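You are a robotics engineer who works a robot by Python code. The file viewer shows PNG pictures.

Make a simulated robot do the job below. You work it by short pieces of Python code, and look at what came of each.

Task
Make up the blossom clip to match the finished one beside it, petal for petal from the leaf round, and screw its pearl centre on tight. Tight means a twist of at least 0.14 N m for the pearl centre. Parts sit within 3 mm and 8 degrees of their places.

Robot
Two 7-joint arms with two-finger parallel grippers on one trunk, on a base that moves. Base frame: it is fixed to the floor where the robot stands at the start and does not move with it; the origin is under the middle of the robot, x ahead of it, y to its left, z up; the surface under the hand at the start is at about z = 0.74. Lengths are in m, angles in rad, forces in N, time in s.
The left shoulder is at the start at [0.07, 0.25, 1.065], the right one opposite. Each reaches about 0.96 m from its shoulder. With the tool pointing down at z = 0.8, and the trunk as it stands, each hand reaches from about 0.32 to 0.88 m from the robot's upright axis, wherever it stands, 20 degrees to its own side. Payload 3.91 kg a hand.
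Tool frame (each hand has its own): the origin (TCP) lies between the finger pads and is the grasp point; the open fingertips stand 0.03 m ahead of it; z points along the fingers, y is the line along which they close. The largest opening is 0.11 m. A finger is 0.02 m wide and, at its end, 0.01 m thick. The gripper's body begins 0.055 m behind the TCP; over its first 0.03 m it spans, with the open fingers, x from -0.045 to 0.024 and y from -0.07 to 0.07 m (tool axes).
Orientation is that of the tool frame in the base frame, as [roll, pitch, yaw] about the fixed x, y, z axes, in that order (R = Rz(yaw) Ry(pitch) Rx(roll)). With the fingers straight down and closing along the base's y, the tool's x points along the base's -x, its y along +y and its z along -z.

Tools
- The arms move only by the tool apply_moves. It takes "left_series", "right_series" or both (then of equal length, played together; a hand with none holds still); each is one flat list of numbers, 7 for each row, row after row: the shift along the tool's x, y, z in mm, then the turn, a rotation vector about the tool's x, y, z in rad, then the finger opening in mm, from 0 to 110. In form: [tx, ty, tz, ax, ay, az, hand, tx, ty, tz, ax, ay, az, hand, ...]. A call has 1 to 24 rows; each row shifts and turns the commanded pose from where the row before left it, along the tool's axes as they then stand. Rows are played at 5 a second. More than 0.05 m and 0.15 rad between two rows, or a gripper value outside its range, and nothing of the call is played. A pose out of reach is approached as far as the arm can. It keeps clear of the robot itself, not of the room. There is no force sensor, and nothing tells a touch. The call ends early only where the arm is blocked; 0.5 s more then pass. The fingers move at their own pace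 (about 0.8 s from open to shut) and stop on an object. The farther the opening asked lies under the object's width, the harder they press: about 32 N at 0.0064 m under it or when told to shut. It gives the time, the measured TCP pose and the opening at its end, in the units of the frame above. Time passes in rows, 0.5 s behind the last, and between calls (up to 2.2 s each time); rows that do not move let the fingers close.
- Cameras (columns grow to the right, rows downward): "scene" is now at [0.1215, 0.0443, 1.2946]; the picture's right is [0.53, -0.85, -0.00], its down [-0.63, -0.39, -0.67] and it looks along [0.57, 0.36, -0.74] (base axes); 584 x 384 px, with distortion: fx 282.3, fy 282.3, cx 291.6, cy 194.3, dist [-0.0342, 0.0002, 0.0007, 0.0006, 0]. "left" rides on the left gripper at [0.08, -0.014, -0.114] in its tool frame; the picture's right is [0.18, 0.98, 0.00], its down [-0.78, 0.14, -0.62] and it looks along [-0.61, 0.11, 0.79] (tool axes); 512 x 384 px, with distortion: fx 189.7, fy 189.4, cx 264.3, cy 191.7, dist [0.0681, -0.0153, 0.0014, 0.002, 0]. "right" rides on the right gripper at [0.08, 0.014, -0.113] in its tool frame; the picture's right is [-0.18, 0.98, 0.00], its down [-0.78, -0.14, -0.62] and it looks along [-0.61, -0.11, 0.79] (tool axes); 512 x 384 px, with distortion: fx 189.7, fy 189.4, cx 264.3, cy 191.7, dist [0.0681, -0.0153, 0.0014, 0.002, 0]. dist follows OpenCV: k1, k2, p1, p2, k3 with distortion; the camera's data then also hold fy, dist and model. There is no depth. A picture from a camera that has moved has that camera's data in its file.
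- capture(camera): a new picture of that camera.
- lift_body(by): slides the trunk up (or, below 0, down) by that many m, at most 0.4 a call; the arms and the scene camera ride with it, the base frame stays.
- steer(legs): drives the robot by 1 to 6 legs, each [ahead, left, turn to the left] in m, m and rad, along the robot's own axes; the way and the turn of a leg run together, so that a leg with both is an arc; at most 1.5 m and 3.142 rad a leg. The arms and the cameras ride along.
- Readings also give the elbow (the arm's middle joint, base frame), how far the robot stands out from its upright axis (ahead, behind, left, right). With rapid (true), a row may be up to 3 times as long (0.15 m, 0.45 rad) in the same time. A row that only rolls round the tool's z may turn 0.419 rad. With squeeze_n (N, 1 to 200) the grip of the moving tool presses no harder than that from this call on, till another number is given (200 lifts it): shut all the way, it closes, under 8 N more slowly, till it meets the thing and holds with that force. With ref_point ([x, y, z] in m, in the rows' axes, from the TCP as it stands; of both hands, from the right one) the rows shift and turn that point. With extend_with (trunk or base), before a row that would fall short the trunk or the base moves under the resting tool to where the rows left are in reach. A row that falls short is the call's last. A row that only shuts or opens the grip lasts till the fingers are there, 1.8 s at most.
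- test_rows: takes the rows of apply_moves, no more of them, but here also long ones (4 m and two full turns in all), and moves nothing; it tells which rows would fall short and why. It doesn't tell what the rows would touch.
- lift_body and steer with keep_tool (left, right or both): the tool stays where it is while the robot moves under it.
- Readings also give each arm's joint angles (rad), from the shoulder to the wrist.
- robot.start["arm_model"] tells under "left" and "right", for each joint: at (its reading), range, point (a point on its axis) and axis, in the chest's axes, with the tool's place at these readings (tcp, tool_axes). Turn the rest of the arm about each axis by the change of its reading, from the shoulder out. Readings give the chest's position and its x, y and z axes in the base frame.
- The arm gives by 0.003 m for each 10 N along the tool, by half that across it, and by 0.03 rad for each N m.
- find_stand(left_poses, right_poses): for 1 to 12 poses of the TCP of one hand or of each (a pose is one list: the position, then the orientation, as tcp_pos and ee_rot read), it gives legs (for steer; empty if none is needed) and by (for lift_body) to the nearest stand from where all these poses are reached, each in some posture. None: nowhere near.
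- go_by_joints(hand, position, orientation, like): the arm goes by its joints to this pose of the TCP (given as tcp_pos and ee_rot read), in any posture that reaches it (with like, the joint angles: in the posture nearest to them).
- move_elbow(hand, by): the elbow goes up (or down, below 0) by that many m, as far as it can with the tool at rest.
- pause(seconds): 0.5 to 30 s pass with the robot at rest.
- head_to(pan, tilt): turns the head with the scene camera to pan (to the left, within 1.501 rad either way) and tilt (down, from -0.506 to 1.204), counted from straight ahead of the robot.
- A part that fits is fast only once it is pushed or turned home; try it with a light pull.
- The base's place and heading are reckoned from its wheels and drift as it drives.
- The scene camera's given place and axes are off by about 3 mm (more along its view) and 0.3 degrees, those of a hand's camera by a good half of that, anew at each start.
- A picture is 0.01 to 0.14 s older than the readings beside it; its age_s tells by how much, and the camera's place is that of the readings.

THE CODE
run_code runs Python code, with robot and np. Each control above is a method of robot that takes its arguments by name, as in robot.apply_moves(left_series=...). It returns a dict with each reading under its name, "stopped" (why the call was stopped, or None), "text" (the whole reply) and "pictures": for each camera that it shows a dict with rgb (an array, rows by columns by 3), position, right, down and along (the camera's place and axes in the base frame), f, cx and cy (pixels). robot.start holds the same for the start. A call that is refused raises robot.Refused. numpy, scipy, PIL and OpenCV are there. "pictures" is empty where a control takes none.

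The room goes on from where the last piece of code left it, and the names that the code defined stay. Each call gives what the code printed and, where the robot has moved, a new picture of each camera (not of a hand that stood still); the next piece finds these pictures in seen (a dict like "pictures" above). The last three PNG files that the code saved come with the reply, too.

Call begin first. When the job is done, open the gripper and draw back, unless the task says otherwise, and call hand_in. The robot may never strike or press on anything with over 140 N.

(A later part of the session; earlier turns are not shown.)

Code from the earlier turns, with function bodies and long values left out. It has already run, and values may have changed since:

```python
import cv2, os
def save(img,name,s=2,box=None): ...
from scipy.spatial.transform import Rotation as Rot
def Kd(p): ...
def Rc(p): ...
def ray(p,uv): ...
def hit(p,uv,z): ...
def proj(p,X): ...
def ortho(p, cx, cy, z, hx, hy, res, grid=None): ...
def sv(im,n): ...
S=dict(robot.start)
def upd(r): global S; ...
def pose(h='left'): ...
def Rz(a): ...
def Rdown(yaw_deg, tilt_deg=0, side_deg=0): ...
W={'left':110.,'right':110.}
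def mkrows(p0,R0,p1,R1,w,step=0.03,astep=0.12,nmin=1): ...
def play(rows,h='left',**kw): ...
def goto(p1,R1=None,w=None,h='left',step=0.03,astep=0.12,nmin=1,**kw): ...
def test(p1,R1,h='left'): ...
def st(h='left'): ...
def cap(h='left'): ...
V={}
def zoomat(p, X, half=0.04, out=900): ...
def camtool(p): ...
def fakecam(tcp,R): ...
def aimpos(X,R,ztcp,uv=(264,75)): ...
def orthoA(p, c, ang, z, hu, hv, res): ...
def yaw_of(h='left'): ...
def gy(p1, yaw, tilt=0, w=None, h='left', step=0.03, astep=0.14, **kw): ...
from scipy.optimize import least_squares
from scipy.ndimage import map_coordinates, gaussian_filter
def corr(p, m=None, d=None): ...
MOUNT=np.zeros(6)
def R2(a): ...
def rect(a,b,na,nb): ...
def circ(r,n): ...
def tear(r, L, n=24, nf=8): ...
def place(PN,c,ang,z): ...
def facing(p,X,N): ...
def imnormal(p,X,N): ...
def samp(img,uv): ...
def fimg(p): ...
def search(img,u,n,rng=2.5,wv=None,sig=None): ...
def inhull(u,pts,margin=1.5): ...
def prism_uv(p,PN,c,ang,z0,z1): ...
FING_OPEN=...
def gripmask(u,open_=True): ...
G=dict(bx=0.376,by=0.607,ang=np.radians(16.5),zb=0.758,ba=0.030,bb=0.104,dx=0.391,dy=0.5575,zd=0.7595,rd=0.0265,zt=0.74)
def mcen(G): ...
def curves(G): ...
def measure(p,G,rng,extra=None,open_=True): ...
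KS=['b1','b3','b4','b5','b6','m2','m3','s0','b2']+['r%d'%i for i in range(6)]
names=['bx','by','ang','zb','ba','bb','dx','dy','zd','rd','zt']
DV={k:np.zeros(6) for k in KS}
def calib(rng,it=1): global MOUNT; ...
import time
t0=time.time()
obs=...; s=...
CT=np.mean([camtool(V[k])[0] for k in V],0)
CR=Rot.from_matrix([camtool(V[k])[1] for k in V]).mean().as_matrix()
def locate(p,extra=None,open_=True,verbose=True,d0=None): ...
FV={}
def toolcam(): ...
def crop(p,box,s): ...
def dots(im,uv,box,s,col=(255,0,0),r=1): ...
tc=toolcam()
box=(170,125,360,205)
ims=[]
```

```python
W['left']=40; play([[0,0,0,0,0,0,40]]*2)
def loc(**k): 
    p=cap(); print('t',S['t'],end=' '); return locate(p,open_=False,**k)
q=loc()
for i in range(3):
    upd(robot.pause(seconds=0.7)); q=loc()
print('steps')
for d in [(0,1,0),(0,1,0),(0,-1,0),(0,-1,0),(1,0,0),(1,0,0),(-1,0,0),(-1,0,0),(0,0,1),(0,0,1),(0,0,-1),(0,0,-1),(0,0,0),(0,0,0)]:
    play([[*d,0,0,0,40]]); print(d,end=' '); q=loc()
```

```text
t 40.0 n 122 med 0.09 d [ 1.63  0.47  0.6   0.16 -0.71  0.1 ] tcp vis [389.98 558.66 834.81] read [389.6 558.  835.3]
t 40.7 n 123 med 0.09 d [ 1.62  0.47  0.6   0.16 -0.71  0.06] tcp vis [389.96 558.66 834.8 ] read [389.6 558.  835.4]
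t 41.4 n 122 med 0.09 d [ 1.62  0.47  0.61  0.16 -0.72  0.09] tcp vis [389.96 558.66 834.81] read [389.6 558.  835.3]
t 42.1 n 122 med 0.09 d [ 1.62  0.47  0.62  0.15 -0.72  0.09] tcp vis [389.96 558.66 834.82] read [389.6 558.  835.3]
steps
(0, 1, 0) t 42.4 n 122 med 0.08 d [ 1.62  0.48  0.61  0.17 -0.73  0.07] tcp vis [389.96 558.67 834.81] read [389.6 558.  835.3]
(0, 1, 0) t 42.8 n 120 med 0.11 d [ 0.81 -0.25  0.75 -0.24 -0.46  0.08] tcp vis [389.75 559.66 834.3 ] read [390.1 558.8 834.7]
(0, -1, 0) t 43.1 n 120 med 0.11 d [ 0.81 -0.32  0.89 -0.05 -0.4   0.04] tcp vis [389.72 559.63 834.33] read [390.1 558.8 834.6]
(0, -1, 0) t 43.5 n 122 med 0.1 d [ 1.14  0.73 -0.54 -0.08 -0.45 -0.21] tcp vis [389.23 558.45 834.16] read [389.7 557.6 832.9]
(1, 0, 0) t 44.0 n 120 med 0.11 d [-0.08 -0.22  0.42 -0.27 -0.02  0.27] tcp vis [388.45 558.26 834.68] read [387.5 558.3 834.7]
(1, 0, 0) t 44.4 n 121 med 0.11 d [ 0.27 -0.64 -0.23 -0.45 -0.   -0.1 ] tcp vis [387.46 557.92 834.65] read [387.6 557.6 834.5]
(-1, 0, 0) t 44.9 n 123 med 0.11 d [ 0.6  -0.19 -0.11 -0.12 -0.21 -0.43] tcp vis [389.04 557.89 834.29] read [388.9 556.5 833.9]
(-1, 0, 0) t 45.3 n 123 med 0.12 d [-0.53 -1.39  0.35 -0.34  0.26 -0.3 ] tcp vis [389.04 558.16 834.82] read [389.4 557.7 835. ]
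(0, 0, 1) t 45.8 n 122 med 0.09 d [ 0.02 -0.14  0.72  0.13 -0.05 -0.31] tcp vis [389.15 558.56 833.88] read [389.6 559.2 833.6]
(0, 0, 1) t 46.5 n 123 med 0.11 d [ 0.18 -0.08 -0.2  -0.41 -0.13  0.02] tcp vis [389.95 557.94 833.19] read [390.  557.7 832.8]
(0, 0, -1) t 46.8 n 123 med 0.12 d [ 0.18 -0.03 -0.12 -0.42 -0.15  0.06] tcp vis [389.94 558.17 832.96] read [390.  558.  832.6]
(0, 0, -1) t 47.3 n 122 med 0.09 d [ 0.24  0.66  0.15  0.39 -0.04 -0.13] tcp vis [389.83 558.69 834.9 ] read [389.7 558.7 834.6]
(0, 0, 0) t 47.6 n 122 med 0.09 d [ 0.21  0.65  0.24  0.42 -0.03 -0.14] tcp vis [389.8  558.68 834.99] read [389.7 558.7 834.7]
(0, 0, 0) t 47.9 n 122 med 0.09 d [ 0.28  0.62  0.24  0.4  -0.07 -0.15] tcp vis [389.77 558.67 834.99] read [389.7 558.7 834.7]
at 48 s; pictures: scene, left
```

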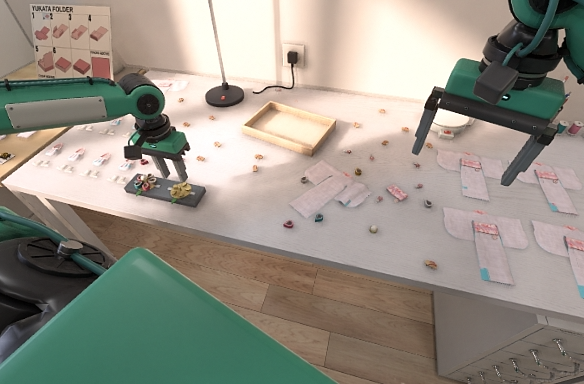

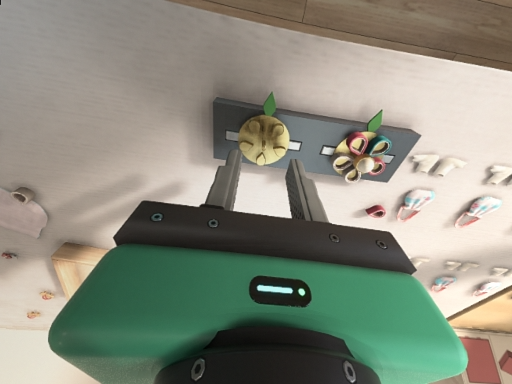

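```python
def settle(t=0.8): return upd(robot.pause(seconds=t))
settle(); q=loc(); ref=q['tcpv'].copy(); cmd=np.zeros(3)
for d in [(0,.5,0),(0,.5,0),(0,.5,0),(0,-.5,0),(0,-.5,0),(0,-.5,0),(.5,0,0),(.5,0,0),(.5,0,0),(-.5,0,0),(-.5,0,0),(-.5,0,0),(0,0,3),(0,0,3),(0,0,3),(0,0,-9)]:
    play([[*d,0,0,0,40]]); settle(); cmd+=d; q=locate(cap(),open_=False,verbose=False)
    print(cmd,(q['Rv'].T@(q['tcpv']-ref)*1000).round(2),S['left_joint angles'])
```

```text
t 48.7 n 122 med 0.1 d [ 0.29  0.63  0.24  0.39 -0.08 -0.14] tcp vis [389.77 558.68 834.99] read [389.7 558.7 834.7]
[0.  0.5 0. ] [ 0.01 -0.01  0.02] [0.682, 1.773, -0.908, 2.028, 1.613, -1.3, 0.595]
[0. 1. 0.] [ 0.01 -0.02 -0.  ] [0.682, 1.773, -0.908, 2.028, 1.613, -1.3, 0.595]
[0.  1.5 0. ] [0.03 1.15 0.32] [0.682, 1.775, -0.911, 2.028, 1.614, -1.299, 0.592]
[0. 1. 0.] [-0.37  0.41  0.63] [0.682, 1.773, -0.909, 2.028, 1.613, -1.3, 0.593]
[0.  0.5 0. ] [-0.39  0.43  0.6 ] [0.682, 1.773, -0.909, 2.028, 1.613, -1.3, 0.593]
[0. 0. 0.] [ 0.22 -0.56  1.08] [0.681, 1.773, -0.909, 2.03, 1.611, -1.299, 0.597]
[0.5 0.  0. ] [ 1.01 -0.53  0.23] [0.682, 1.775, -0.909, 2.033, 1.613, -1.299, 0.597]
[1. 0. 0.] [ 1.88 -0.65  0.79] [0.681, 1.777, -0.911, 2.035, 1.613, -1.297, 0.597]
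[1.5 0.  0. ] [ 1.87 -0.68  0.8 ] [0.681, 1.777, -0.911, 2.035, 1.613, -1.297, 0.597]
[1. 0. 0.] [ 1.86 -0.68  0.82] [0.681, 1.777, -0.911, 2.035, 1.613, -1.297, 0.597]
[0.5 0.  0. ] [ 1.77 -0.46  1.07] [0.681, 1.777, -0.911, 2.035, 1.613, -1.295, 0.597]
[0. 0. 0.] [0.75 0.13 1.02] [0.681, 1.775, -0.911, 2.03, 1.613, -1.297, 0.595]
[0. 0. 3.] [0.55 0.05 3.94] [0.677, 1.772, -0.915, 2.028, 1.609, -1.292, 0.595]
[0. 0. 6.] [ 0.31 -0.03  6.55] [0.675, 1.77, -0.918, 2.028, 1.604, -1.286, 0.597]
[0. 0. 9.] [ 0.58 -0.53  9.42] [0.672, 1.766, -0.922, 2.028, 1.6, -1.279, 0.6]
[0. 0. 0.] [ 0.33 -0.21  0.69] [0.679, 1.775, -0.908, 2.03, 1.613, -1.299, 0.595]
at 68 s; pictures: scene
```

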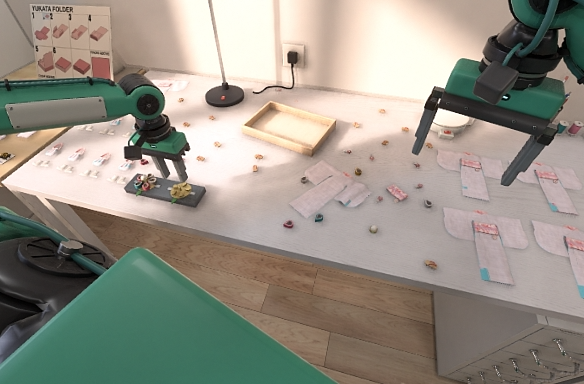

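```python
VC={k:corr(V[k],MOUNT,DV[k]) for k in KS}
DC=np.array([G['dx'],G['dy']]); A0=np.degrees(G['ang']); print(DC,A0,mcen(G))
def gridim(im,hu,hv,res,g=0.005):
    ov=im.copy()
    for u in np.arange(-np.floor(hu/g),np.floor(hu/g)+1)*g:
        r=int(round((hu-u)/res-.5)); cv2.line(ov,(0,r),(im.shape[1],r),(255,0,0) if abs(u)<1e-9 else (0,0,255),1)
    for v in np.arange(-np.floor(hv/g),np.floor(hv/g)+1)*g:
        c=int(round((hv-v)/res-.5)); cv2.line(ov,(c,0),(c,im.shape[0]),(255,0,0) if abs(v)<1e-9 else (0,0,255),1)
    return cv2.addWeighted(im,.75,ov,.25,0)
ks=['b1','b3','b4','b5','b6','r0']
ims=[gridim(orthoA(VC[k],DC,A0,0.767,0.03,0.03,0.0001),0.03,0.03,0.0001) for k in ks]
sv(np.vstack([np.hstack(ims[:3]),np.hstack(ims[3:])]),'a.png')
ks=['b1','m2','m3','r3','r4','r5']
ims=[gridim(orthoA(VC[k],mcen(G),A0,0.774,0.03,0.03,0.0001),0.03,0.03,0.0001) for k in ks]
sv(np.vstack([np.hstack(ims[:3]),np.hstack(ims[3:])]),'b.png')
```

```text
[0.38910895 0.55747184] 17.30516204143902 [0.35817301 0.65676418]
at 68 s; pictures: a.png, b.png
```

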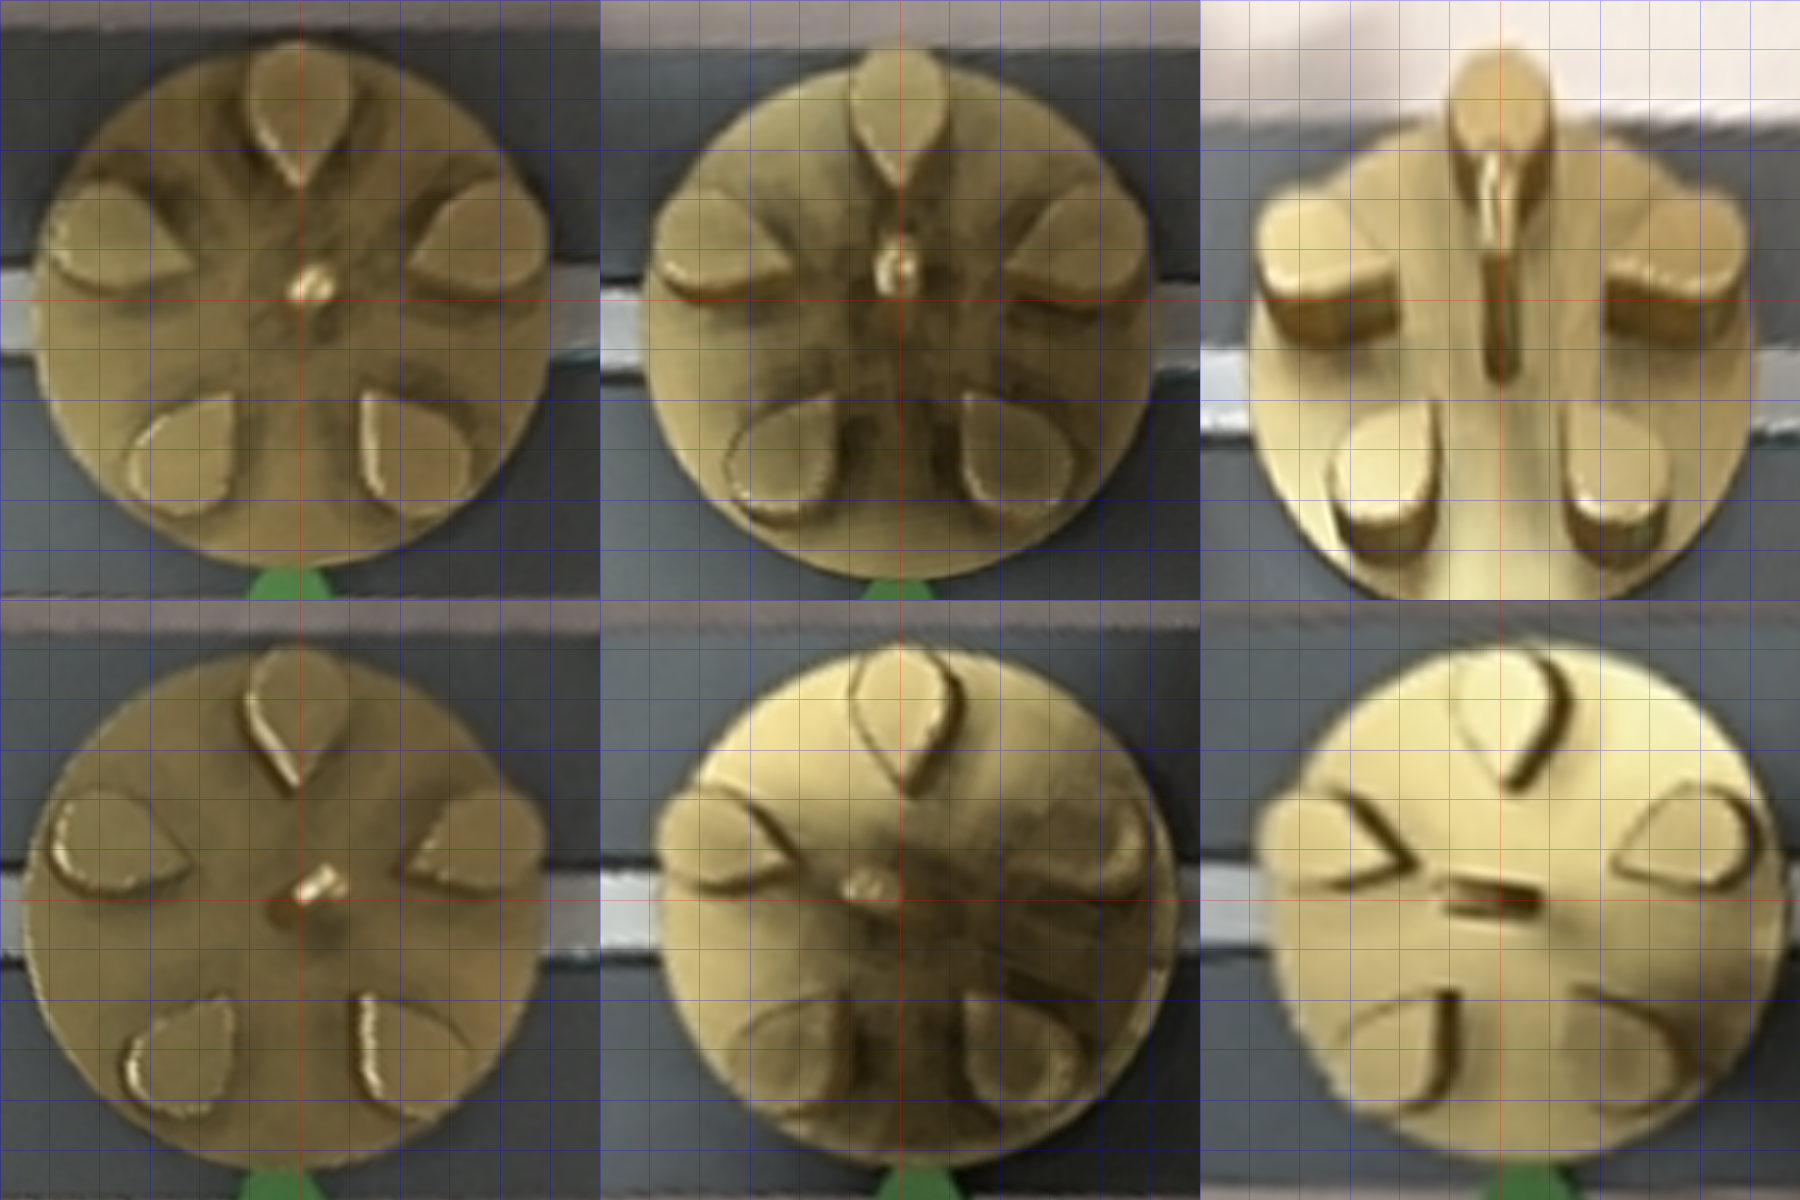

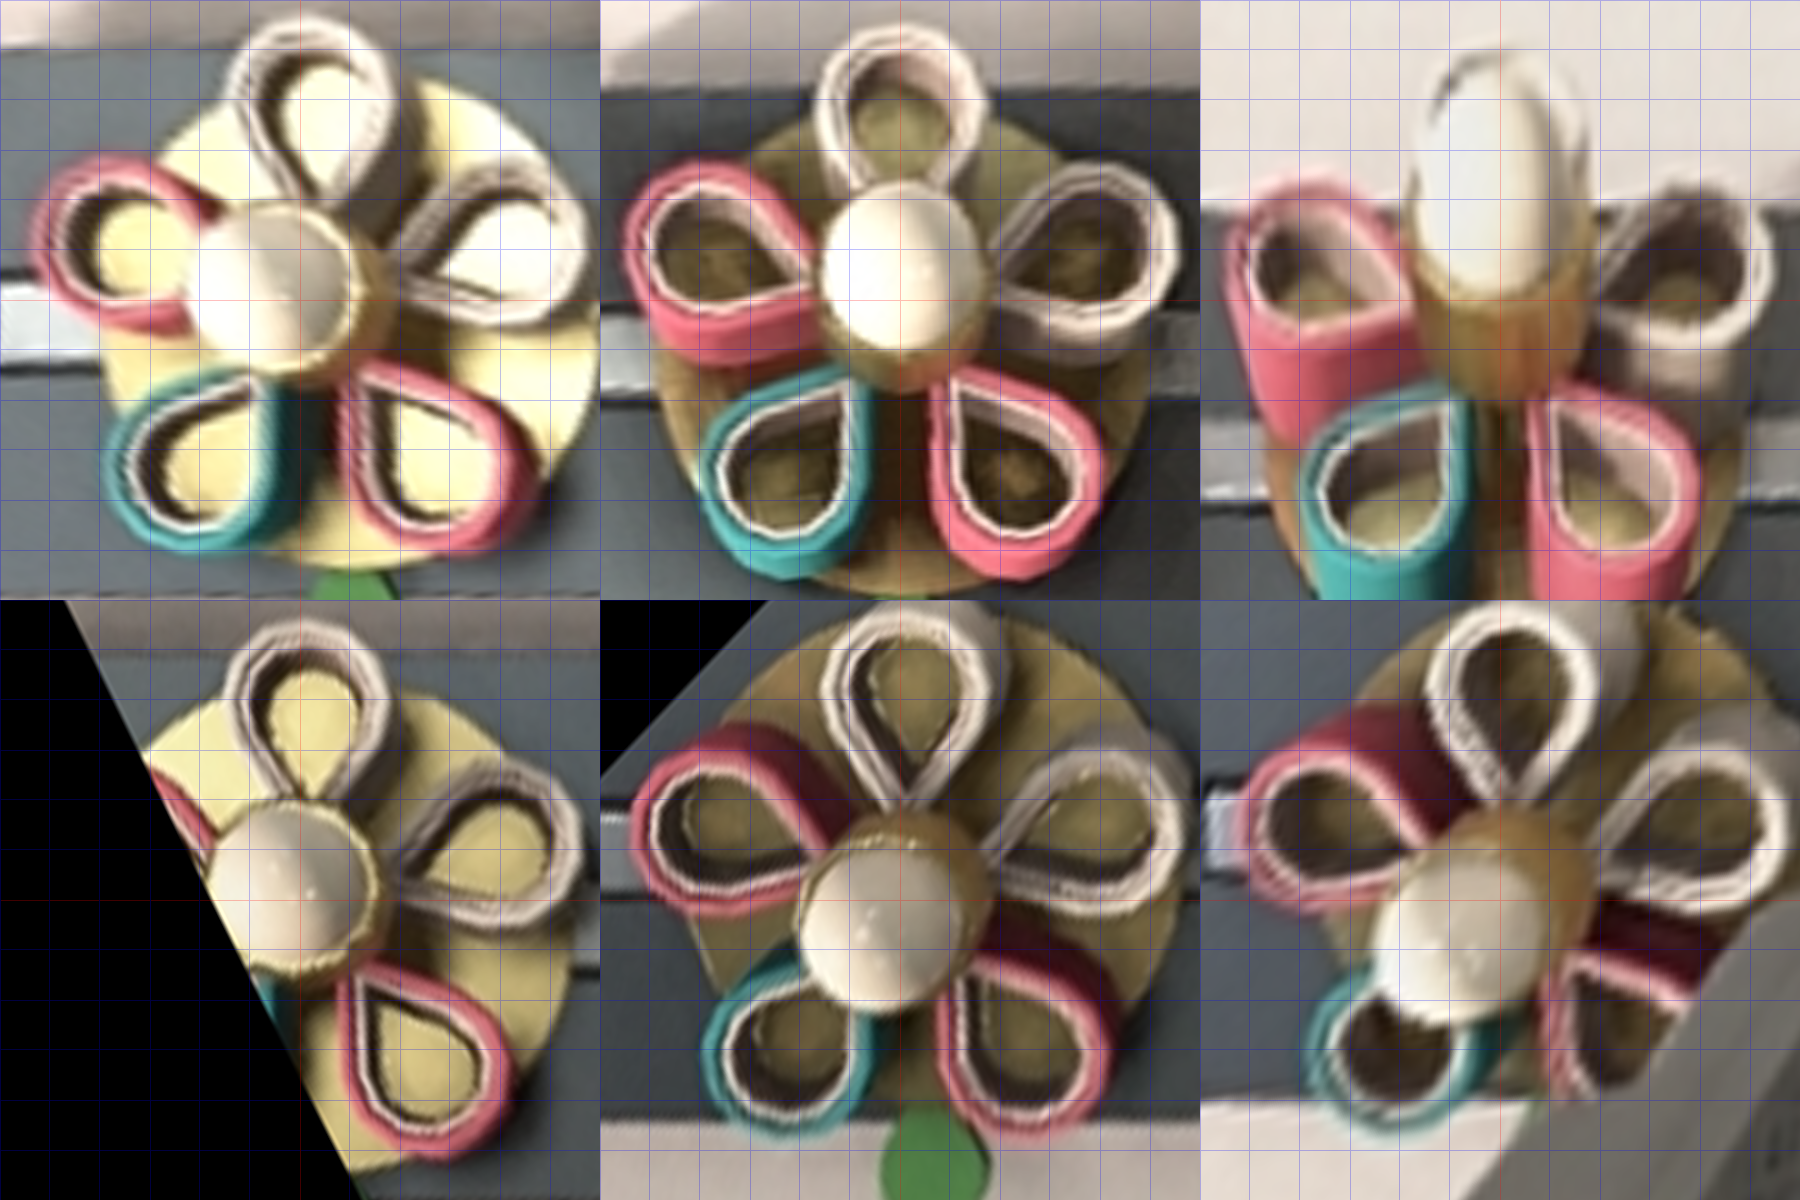

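```python
pr,Rr=pose('right')
print(test([0.45,-0.36,1.03],Rr,'right'))
goto([0.45,-0.36,1.03],Rr,h='right'); st('right')
ITEMS={'red1':[0.420,0.757],'red2':[0.455,0.267],'teal':[0.512,0.215],'wh1':[0.606,0.314],'yel':[0.715,0.197],'wh2':[0.702,-0.003],'pearl':[0.55,0.088]}
IV={k:[] for k in ITEMS}
def look(k,yaw,z=0.83,uv=(264,80),tilt=0):
    X=[*ITEMS[k],0.748]; R=Rdown(yaw,tilt); p=aimpos(X,R,z,uv)
    r=gy(p,yaw,tilt,w=70); settle(0.6); pic=corr(cap()); IV[k].append(pic); return pic
gy([0.42,0.6,0.86],16,w=70)
look('red1',30); st()
gy([0.45,0.45,0.86],10)
for k in ['red2','teal','wh1']: look(k,0); st()
ims=[zoomat(IV[k][-1],[*ITEMS[k],0.748],0.025,450) for k in ['red1','red2','teal','wh1']]
sv(np.hstack(ims),'a.png')
```

```text
every row is in reach
right t 72.0 p [ 0.4485 -0.3601  1.0291] yaw/pitch/roll [ 0.03  0.06 -0.15] w 0.1101 q [1.831, 1.243, -1.408, 2.089, -1.288, 1.88, -2.244]
left t 75.4 p [0.4604 0.7902 0.8321] yaw/pitch/roll [29.6  -0.06 -0.15] w 0.07 q [0.768, 1.475, -0.764, 1.155, 1.508, -1.545, 0.171]
left t 81.3 p [0.5092 0.2765 0.8289] yaw/pitch/roll [ 0.03  0.29 -0.32] w 0.07 q [0.986, 0.937, -0.967, 2.035, 1.319, -1.812, 0.963]
left t 83.1 p [0.564  0.227  0.8308] yaw/pitch/roll [-0.15 -0.17  0.21] w 0.07 q [1.108, 0.764, -1.073, 1.864, 1.286, -1.813, 0.976]
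left t 85.1 p [0.658  0.3225 0.8301] yaw/pitch/roll [-0.26 -0.06  0.21] w 0.07 q [1.173, 0.782, -1.072, 1.501, 1.269, -1.754, 0.618]
at 85 s; pictures: scene, right, left, a.png
```

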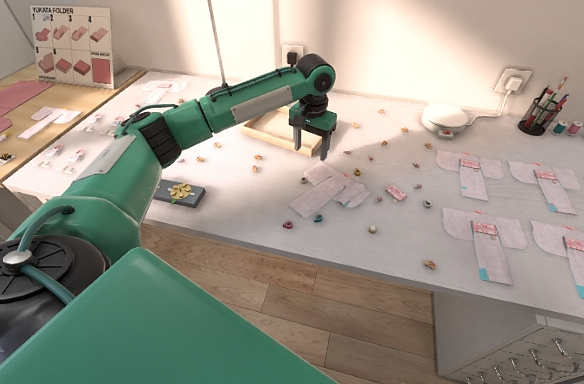

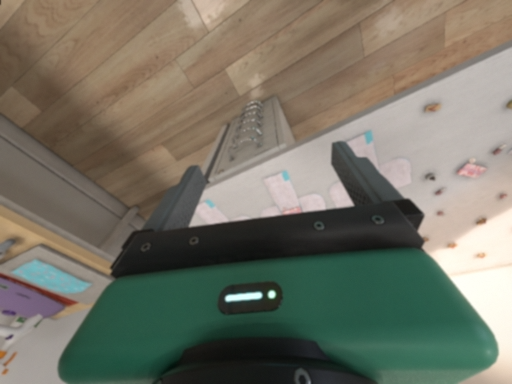

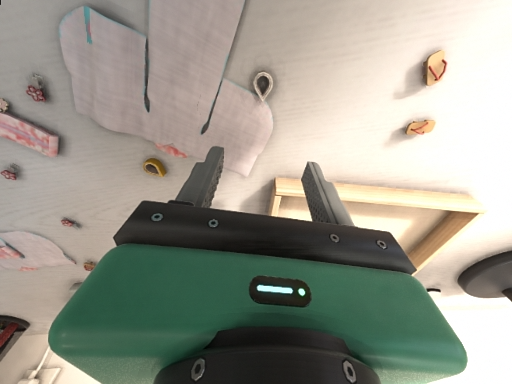

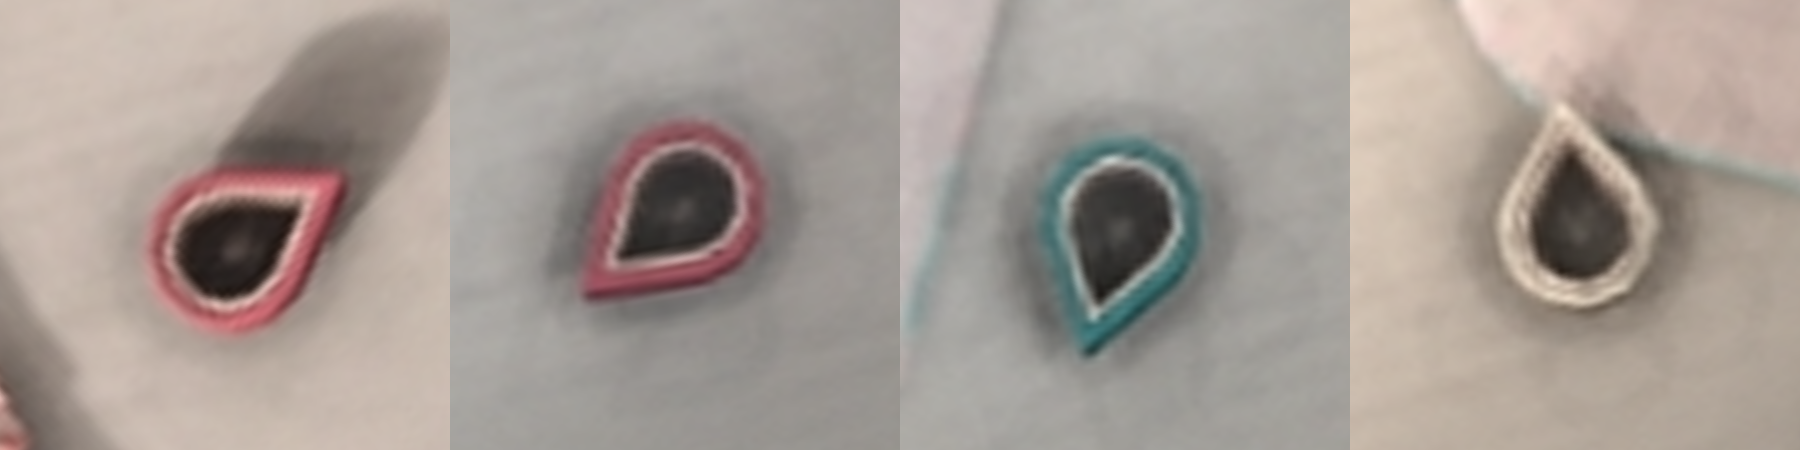

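```python
for k,yaw in [('yel',-10),('wh2',-20),('pearl',-20)]:
    X=[*ITEMS[k],0.748]; R=Rdown(yaw); t=test(aimpos(X,R,0.83,(264,80)),R); print(t)
    if 'every row' in t: look(k,yaw); st()
ims=[zoomat(IV[k][-1],[*ITEMS[k],0.748],0.025,450) for k in ['yel','wh2','pearl'] if IV[k]]
sv(np.hstack(ims),'a.png')
ims=[gridim(orthoA(IV[k][-1],ITEMS[k],0,0.753,0.02,0.02,0.0001),0.02,0.02,0.0001) for k in ITEMS if IV[k]]
ims+=[ims[0]*0]*(8-len(ims))
sv(np.vstack([np.hstack(ims[:4]),np.hstack(ims[4:])]),'b.png')
```

```text
every row is in reach
left t 87.4 p [0.7679 0.1967 0.8282] yaw/pitch/roll [-9.89  0.17 -0.15] w 0.07 q [1.314, 0.354, -1.133, 0.984, 1.176, -1.712, 0.375]
every row is in reach
left t 90.6 p [ 0.7562 -0.0113  0.8324] yaw/pitch/roll [-19.86  -0.06  -0.03] w 0.07 q [1.379, -0.031, -1.199, 0.744, 1.161, -1.672, 0.372]
every row is in reach
left t 93.4 p [0.6016 0.0787 0.8289] yaw/pitch/roll [-19.86  -0.06  -0.03] w 0.07 q [1.234, 0.429, -1.223, 1.634, 1.271, -1.78, 0.773]
at 93 s; pictures: scene, left, a.png, b.png
```

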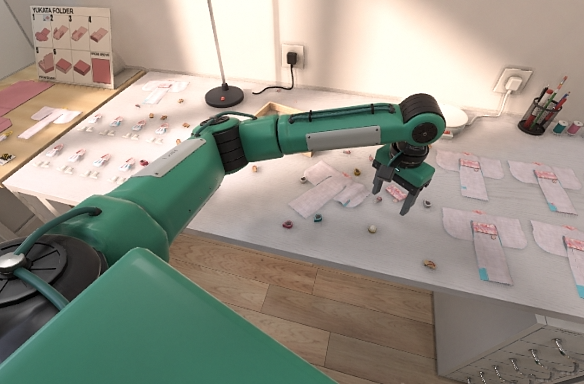

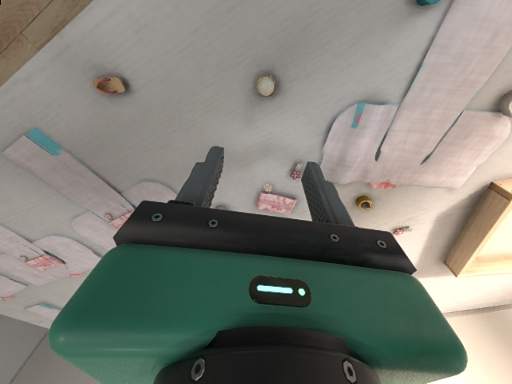

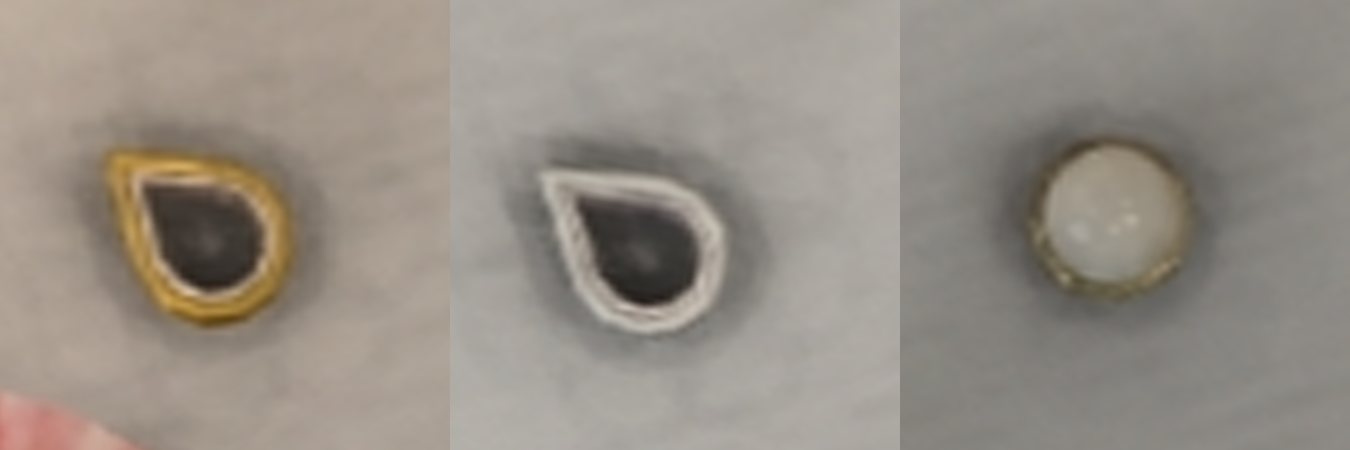

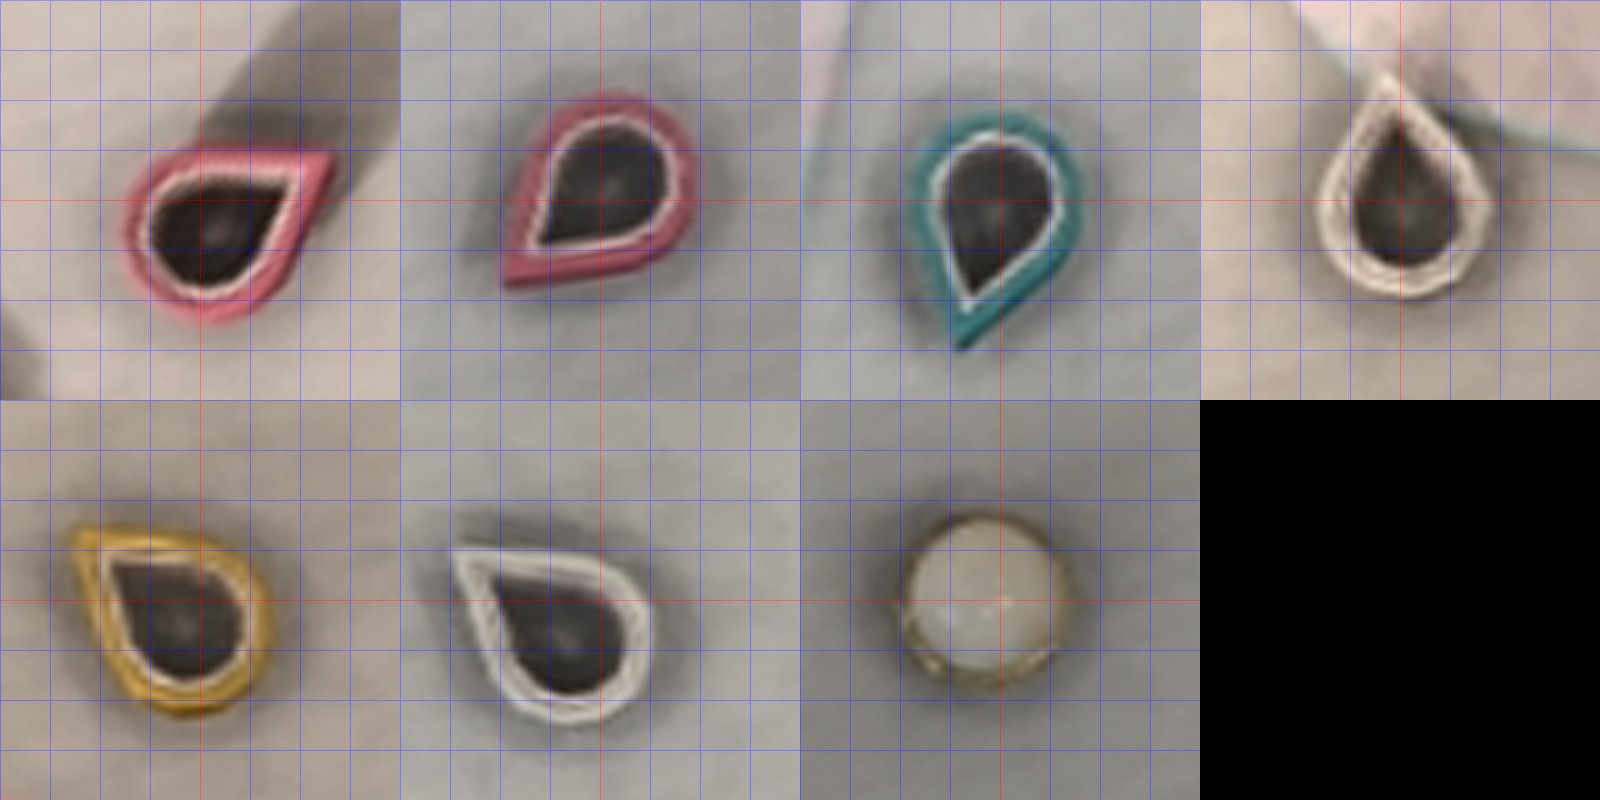

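```python
PET=dict(r=0.0084,al=np.radians(35),t1=0.0017,t2=0.0028,h=0.012,ns=7)
def tsdf(xy,r,al,ns):
    # r: apothem; tip toward -x
    a0=np.pi/2+al; st_=2*a0/ns; an=-a0+(np.arange(ns)+.5)*st_
    d=(xy@np.array([np.cos(an),np.sin(an)])).max(-1)-r
    df=xy[...,0]*np.cos(a0)+abs(xy[...,1])*np.sin(a0)-r/np.cos(st_/2)
    return np.maximum(d,df)
def sg(x): return 0.5*(1+np.tanh(x))
class Patch:
    def __init__(s,p,X,half=18,ss=2,mask=None):
        c=np.round(proj(p,X)[0]).astype(int); s.box=(max(c[0]-half,0),max(c[1]-half,0),min(c[0]+half+1,512),min(c[1]+half+1,384)); b=s.box
        s.img=p['rgb'][b[1]:b[3],b[0]:b[2]].astype(float); s.ss=ss; s.H,s.Wd=s.img.shape[:2]
        us=b[0]+(np.arange(s.Wd*ss)+.5)/ss-.5; vs=b[1]+(np.arange(s.H*ss)+.5)/ss-.5
        U,Vv=np.meshgrid(us,vs); s.rays=ray(p,np.c_[U.ravel(),Vv.ravel()]).reshape(*U.shape,3); s.o=np.array(p['position']); s.p=p
    def down(s,m,sig):
        m=cv2.GaussianBlur(m,(0,0),sig*s.ss); return m.reshape(s.H,s.ss,s.Wd,s.ss).mean((1,3))
def petal_layers(pa,c,Rp,P_=None,soft=0.00018):
    # c: centre of the top face, Rp: petal axes (x outward, z up)
    P_=P_ or PET
    o=(pa.o-c)@Rp; d=pa.rays@Rp
    def at(z): return o[:2]+d[...,:2]*((z-o[2])/d[...,2])[...,None]
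    xt=at(0); st_=tsdf(xt,P_['r'],P_['al'],P_['ns'])
    sb=[tsdf(at(-P_['h']*f),P_['r'],P_['al'],P_['ns']) for f in (.25,.5,.75,1)]
    sil=np.minimum.reduce([st_]+sb)
    top=sg(-st_/soft); lin=sg(-(st_+P_['t1'])/soft); hole=sg(-(st_+P_['t2'])/soft); body=np.maximum(sg(-sil/soft),top)
    floor=hole*sg(-(sb[-1]+P_['t2'])/soft)
    return dict(bg=1-body,wall=body-top,ring=top-lin,lin=lin-hole,iw=hole-floor,floor=floor,sil=sil,xt=xt,st=st_)
def petal_res(pa,c,Rp,wt,P_=None,sig=0.55,ret=False):
    L=petal_layers(pa,c,Rp,P_); x=L['xt'][...,0]/0.01; y=L['xt'][...,1]/0.01
    ao=np.exp(-np.clip(L['sil'],0,1)/0.003); dd=np.clip(-L['st']/0.008,0,1)
    B=[L['bg'],L['bg']*x,L['bg']*y,L['bg']*ao,L['bg']*ao*x,L['bg']*ao*y,L['bg']*ao*x*y,L['bg']*ao*y*y]
    for k in('wall','ring','lin','iw'): B+=[L[k],L[k]*x,L[k]*y]
    B+=[L['floor'],L['iw']*dd]
    A=np.stack([pa.down(b,sig).ravel() for b in B],1); w=wt.ravel()[:,None]; Y=pa.img.reshape(-1,3)
    Aw=A*w; co=np.linalg.solve(Aw.T@Aw+1e-3*np.eye(A.shape[1]),Aw.T@(Y*w))
    if ret: return (A@co).reshape(pa.img.shape)
    return ((A@co-Y)*w).ravel()
def pweight(pa,c,Rp,m=0.003):
    L=petal_layers(pa,c,Rp); return pa.down(sg((m-L['sil'])/0.0005),0.3)
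def fitpetal(p,x0,z,show=None):
    x=np.array(x0,float); pa=Patch(p,[x[0],x[1],z],22)
    for it in range(2):
        wt=pweight(pa,np.array([x[0],x[1],z]),Rz(x[2]))
        s=least_squares(lambda v:petal_res(pa,np.array([v[0],v[1],z]),Rz(v[2]),wt),x,x_scale=[1e-3,1e-3,.1],max_nfev=20); x=s.x
    if show is not None: show.append(np.hstack([pa.img,petal_res(pa,np.array([x[0],x[1],z]),Rz(x[2]),wt,ret=True)*(wt[...,None]>.3)]))
    return x,np.sqrt(2*s.cost/3/(wt**2).sum())
init={'red1':[0.4168,0.7563,122],'red2':[0.4572,0.2658,-45],'teal':[0.5122,0.2153,-14],'wh1':[0.605,0.3137,-174],'wh2':[0.6982,0.0002,-128],'yel':[0.7125,0.1985,-131]}
PP={}
for ns in (6,7,8,9,10,20):
    PET['ns']=ns; out=[]
    for k,v in init.items():
        x,e=fitpetal(IV[k][-1],[v[0],v[1],np.radians(v[2])],0.753); out.append(round(e,2))
    print(ns,out)
```

```text
6 [np.float64(12.65), np.float64(10.7), np.float64(11.06), np.float64(14.75), np.float64(11.17), np.float64(10.86)]
7 [np.float64(11.9), np.float64(10.28), np.float64(10.07), np.float64(14.29), np.float64(10.62), np.float64(10.53)]
8 [np.float64(11.64), np.float64(10.0), np.float64(9.72), np.float64(13.91), np.float64(10.34), np.float64(10.26)]
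9 [np.float64(11.65), np.float64(9.9), np.float64(9.78), np.float64(13.98), np.float64(10.49), np.float64(10.32)]
10 [np.float64(11.53), np.float64(9.76), np.float64(9.73), np.float64(13.84), np.float64(10.43), np.float64(10.19)]
20 [np.float64(11.54), np.float64(9.49), np.float64(10.21), np.float64(13.87), np.float64(10.67), np.float64(10.21)]
at 93 s; pictures: none, as the robot has not moved
```

```python
PET['ns']=8
SIG=0.55
def shapefit(ns):
    ks=list(init); xs=[fitpetal(IV[k][-1],[init[k][0],init[k][1],np.radians(init[k][2])],0.753)[0] for k in ks]
    pas=[Patch(IV[k][-1],[x[0],x[1],0.753],22) for k,x in zip(ks,xs)]
    wts=[pweight(pa,np.array([x[0],x[1],0.753]),Rz(x[2])) for pa,x in zip(pas,xs)]
    def f(v):
        P_=dict(r=v[0],al=v[1],t1=v[2],t2=v[3],h=0.012,ns=ns)
        return np.concatenate([petal_res(pa,np.array([v[5+3*i],v[6+3*i],0.753]),Rz(v[7+3*i]),wts[i],P_,v[4]) for i,pa in enumerate(pas)])
    v0=np.r_[PET['r'],PET['al'],PET['t1'],PET['t2'],SIG,np.concatenate(xs)]
    s=least_squares(f,v0,x_scale=[1e-3,.1,1e-3,1e-3,.3]+[1e-3,1e-3,.1]*len(ks),max_nfev=15)
    print(ns,np.sqrt(2*s.cost/3/sum((w**2).sum() for w in wts)).round(2),(s.x[[0,2,3]]*1000).round(2),np.degrees(s.x[1]).round(1),s.x[4].round(2))
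    return s.x,pas,wts
res={ns:shapefit(ns) for ns in (7,8,10)}
v,pas,wts=res[8]; P_=dict(r=v[0],al=v[1],t1=v[2],t2=v[3],h=0.012,ns=8)
ims=[np.vstack([pa.img,petal_res(pa,np.array([v[5+3*i],v[6+3*i],0.753]),Rz(v[7+3*i]),wts[i],P_,v[4],True)*(wts[i][...,None]>.3)]) for i,pa in enumerate(pas)]
save(np.clip(np.hstack(ims),0,255).astype(np.uint8),'a.png',6)
for i,k in enumerate(init): print(k,v[5+3*i:7+3*i].round(4),np.degrees(v[7+3*i]).round(1))
```

```text
7 10.34 [8.22 1.74 2.68] 35.1 0.24
8 10.12 [8.27 1.73 2.69] 34.8 0.21
10 10.2 [8.34 1.75 2.7 ] 34.7 0.23
red1 [0.4169 0.7564] 122.0
red2 [0.4571 0.2657] -48.0
teal [0.5121 0.2153] -15.6
wh1 [0.6048 0.3136] -172.0
wh2 [ 6.981e-01 -1.000e-04] -127.9
yel [0.7126 0.1982] -128.5
at 93 s; pictures: a.png
```

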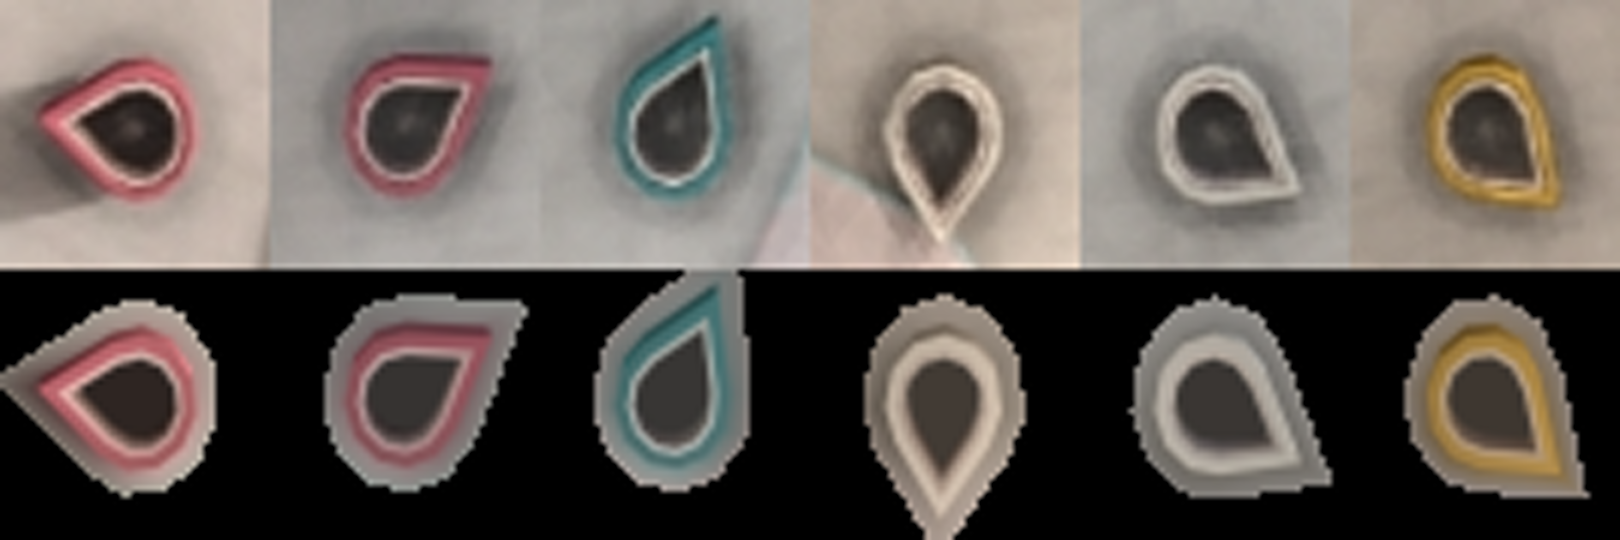

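```python
PET.update(r=v[0],al=v[1],t1=v[2],t2=v[3],ns=8)
PP={k:v[5+3*i:8+3*i].copy() for i,k in enumerate(init)}
SIG=0.35
def withtool(q):
    Rt=Rc(q)@Rot.from_rotvec(MOUNT[3:]).as_matrix().T@CR.T
    q['Rv']=Rt; q['tcpv']=np.array(q['position'])-Rt@(CT+MOUNT[:3]); return q
def fingerpolys(w):
    tc=toolcam(); out=[]
    for s_ in(1,-1):
        pts=[[x,s_*(w/2+y),z] for x in(-.01,.01) for y in(0.0003,.0098) for z in(0.0297,0.0)]
        out.append(proj(tc,pts))
        pts=[[x,s_*(w/2+y),z] for x in(-.01,.01) for y in(0.0003,.015) for z in(0.002,-0.05)]
        out.append(proj(tc,pts))
    return out
def polymask(pa,poly):
    m=np.zeros(pa.rays.shape[:2],np.uint8)
    H=cv2.convexHull((((poly-np.array(pa.box[:2])+.5)*pa.ss-.5)*16).astype(np.int32))
    cv2.fillConvexPoly(m,H,255,cv2.LINE_AA,4); return m/255.
def petal_res(pa,c,Rp,wt,P_=None,sig=None,ret=False):
    sig=sig or SIG
    L=petal_layers(pa,c,Rp,P_); x=L['xt'][...,0]/0.01; y=L['xt'][...,1]/0.01
    ao=np.exp(-np.clip(L['sil'],0,1)/0.003); dd=np.clip(-L['st']/0.008,0,1)
    B=[]; bg=L['bg']
    for fm in getattr(pa,'fm',[]):
        B+=[bg*fm,bg*fm*x,bg*fm*ao]; bg=bg*(1-fm)
    B+=[bg,bg*x,bg*y,bg*ao,bg*ao*x,bg*ao*y,bg*ao*x*y,bg*ao*y*y]
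    for k in('wall','ring','lin','iw'): B+=[L[k],L[k]*x,L[k]*y]
    B+=[L['floor'],L['iw']*dd,L['wall']*np.tanh(y*8)]
    A=np.stack([pa.down(b,sig).ravel() for b in B],1); w=wt.ravel()[:,None]; Y=pa.img.reshape(-1,3)
    Aw=A*w; co=np.linalg.solve(Aw.T@Aw+1e-3*np.eye(A.shape[1]),Aw.T@(Y*w))
    if ret: return (A@co).reshape(pa.img.shape)
    return ((A@co-Y)*w).ravel()
def addfingers(pa,w):
    F=fingerpolys(w); pa.fm=[np.maximum(polymask(pa,F[0]),polymask(pa,F[1])),np.maximum(polymask(pa,F[2]),polymask(pa,F[3]))]
def outline(p,c,Rp,P_=None):
    P_=P_ or PET; r=P_['r']*1.015
    o=tear(r,r/np.sin(P_['al']),30,10); i_=tear(r-P_['t2'],(r-P_['t2'])/np.sin(P_['al']),20,6)[0]
    f=lambda xy,z: np.c_[xy,np.full(len(xy),z)]@Rp.T+c
    Xb=f(o[0],-P_['h']); fc=facing(p,Xb,np.c_[o[1],np.zeros(len(Xb))]@Rp.T)
    return proj(p,np.r_[f(o[0],0),f(i_,0),Xb[fc]])
def showfit(p,c,Rp,half=30,s=10,more=None):
    u=np.round(proj(p,c)[0]).astype(int); box=(u[0]-half,u[1]-half,u[0]+half,u[1]+half)
    a=crop(p,box,s); b=a.copy(); dots(b,outline(p,c,Rp),box,s,(0,0,255),1.5)
    if more is not None: dots(b,more,box,s,(255,0,0),1.5)
    return np.hstack([a,b])
def fitloose(p,x0,z=0.753,free=False):
    x=np.r_[x0[:3],z,PET['h']]; pa=Patch(p,[x[0],x[1],z],24); addfingers(pa,p['w'])
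    for it in range(2):
        wt=pweight(pa,np.array([x[0],x[1],x[3]]),Rz(x[2]))
        if free:
            s=least_squares(lambda v:petal_res(pa,np.array([v[0],v[1],v[3]]),Rz(v[2]),wt,dict(PET,h=v[4])),x,x_scale=[1e-3,1e-3,.1,1e-3,1e-3],max_nfev=20); x=s.x
        else:
            s=least_squares(lambda v:petal_res(pa,np.array([v[0],v[1],z]),Rz(v[2]),wt),x[:3],x_scale=[1e-3,1e-3,.1],max_nfev=20); x[:3]=s.x
    return x,np.sqrt(2*s.cost/3/(wt**2).sum())
OFF=0.0065; ZT=0.741
def graspxy(x): return x[:2]+OFF*np.array([np.cos(x[2]),np.sin(x[2])])
def pregrasp(k,yaw=None):
    x=PP[k]; yaw=np.degrees(x[2]) if yaw is None else yaw
    gy([*graspxy(x),0.84],yaw,w=32); gy([*graspxy(x),0.797],yaw); settle(); st()
    q=withtool(corr(cap())); y,e=fitloose(q,x); print('fit',y[:2].round(4),np.degrees(y[2]).round(1),round(e,1),'tcp',q['tcpv'].round(4))
    return q,y
q,y=pregrasp('teal')
print(fitloose(q,y,free=True))
sv(showfit(q,np.array([y[0],y[1],0.753]),Rz(y[2])),'a.png')
```

```text
left t 97.5 p [0.5197 0.2138 0.7972] yaw/pitch/roll [-15.68  -0.46   0.15] w 0.0319 q [1.093, 0.82, -1.182, 1.993, 1.281, -1.719, 0.812]
fit [0.5114 0.2148] -15.9 7.9 tcp [0.5181 0.2142 0.7976]
(array([ 0.51133854,  0.21480164, -0.27035568,  0.75309468,  0.00948789]), np.float64(7.365933252823839))
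at 98 s; pictures: scene, left, a.png
```

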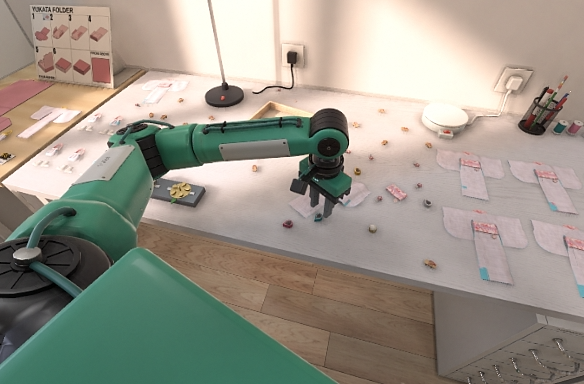

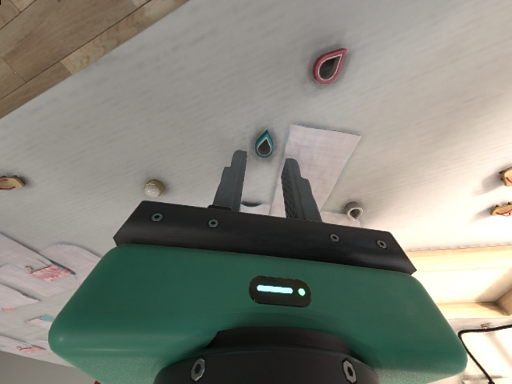

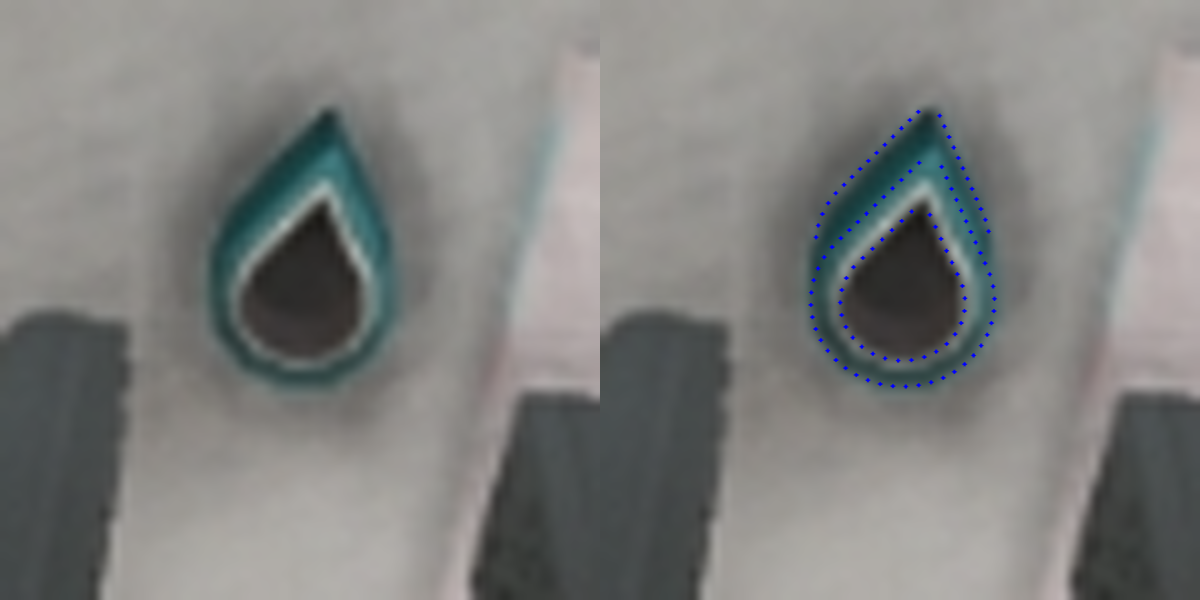

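```python
allv=[IV[k][-1] for k in IV]+[q]
def tri(os_,ds):
    A=sum(np.eye(3)-np.outer(d,d) for d in ds); b=sum((np.eye(3)-np.outer(d,d))@o for o,d in zip(os_,ds))
    X=np.linalg.solve(A,b); return X,[np.linalg.norm(np.cross(X-o,d))*1000 for o,d in zip(os_,ds)]
for k in ['red2','teal','wh1','yel','wh2']:
    os_=[];ds=[];hs=[]
    for p in allv:
        u=proj(p,[*PP[k][:2],0.753])[0]
        if not(25<u[0]<487 and 20<u[1]<190) or np.linalg.norm(np.array(p['position'])-[*PP[k][:2],0.753])>0.3: continue
        if any(inhull(u[None],F,10)[0] for F in fingerpolys(p['w'])): continue
        x,e=fitloose(p,PP[k],free=True); d=np.array([x[0],x[1],x[3]])-p['position']; os_.append(p['position']); ds.append(d/np.linalg.norm(d)); hs.append((round(x[3],4),round(x[4],4),round(np.degrees(np.arccos(-ds[-1][2])))))
    if len(ds)>1:
        X,e=tri(os_,ds); print(k,X.round(4),np.round(e,1),np.array(hs).tolist())
# model petals
mc=mcen(G)
for kk in (2,3):
    a=G['ang']+kk*2*np.pi/5; x0=np.r_[mc+R2(a)@[0.02,0],a]; os_=[];ds=[];hs=[]
    for k in ['b1','b3','b4','m2','m3','r2']:
        p=VC[k]; p['w']=0.11
        x,e=fitloose(p,x0,0.7725,free=True); d=np.array([x[0],x[1],x[3]])-p['position']; os_.append(p['position']); ds.append(d/np.linalg.norm(d)); hs.append((round(x[3],4),round(x[4],4),round(np.degrees(np.arccos(-ds[-1][2])))))
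    X,e=tri(os_,ds); print(kk,X.round(4),((X[:2]-mc)@R2(a)*1000).round(2),np.round(e,1),np.array(hs).tolist())
```

```text
red2 [0.4571 0.2657 0.751 ] [0.3 0.3] [[0.75, 0.0112, 9.0], [0.7336, 0.0105, 17.0]]
teal [0.5126 0.2152 0.751 ] [0.4 0.3 0.5] [[0.7522, 0.0104, 27.0], [0.7537, 0.0115, 9.0], [0.7531, 0.0095, 26.0]]
yel [0.7136 0.1989 0.7497] [0.8 0.8] [[0.7548, 0.0093, 42.0], [0.7511, 0.0084, 8.0]]
2 [0.3388 0.6632 0.7716] [20.45  0.1 ] [0.1 0.2 0.4 0.1 0.2 0.2] [[0.7681, 0.0068, 26.0], [0.7714, 0.0063, 40.0], [0.764, 0.0081, 58.0], [0.7722, 0.0105, 17.0], [0.7713, 0.0097, 46.0], [0.7711, 0.0059, 39.0]]
3 [0.3458 0.6402 0.7714] [2.068e+01 1.000e-02] [0.2 0.  0.3 0.2 0.2 0.3] [[0.7671, 0.0101, 19.0], [0.7716, 0.0093, 34.0], [0.772, 0.0095, 55.0], [0.7731, 0.01, 17.0], [0.7704, 0.0093, 46.0], [0.7727, 0.0066, 34.0]]
at 98 s; pictures: none, as the robot has not moved
```

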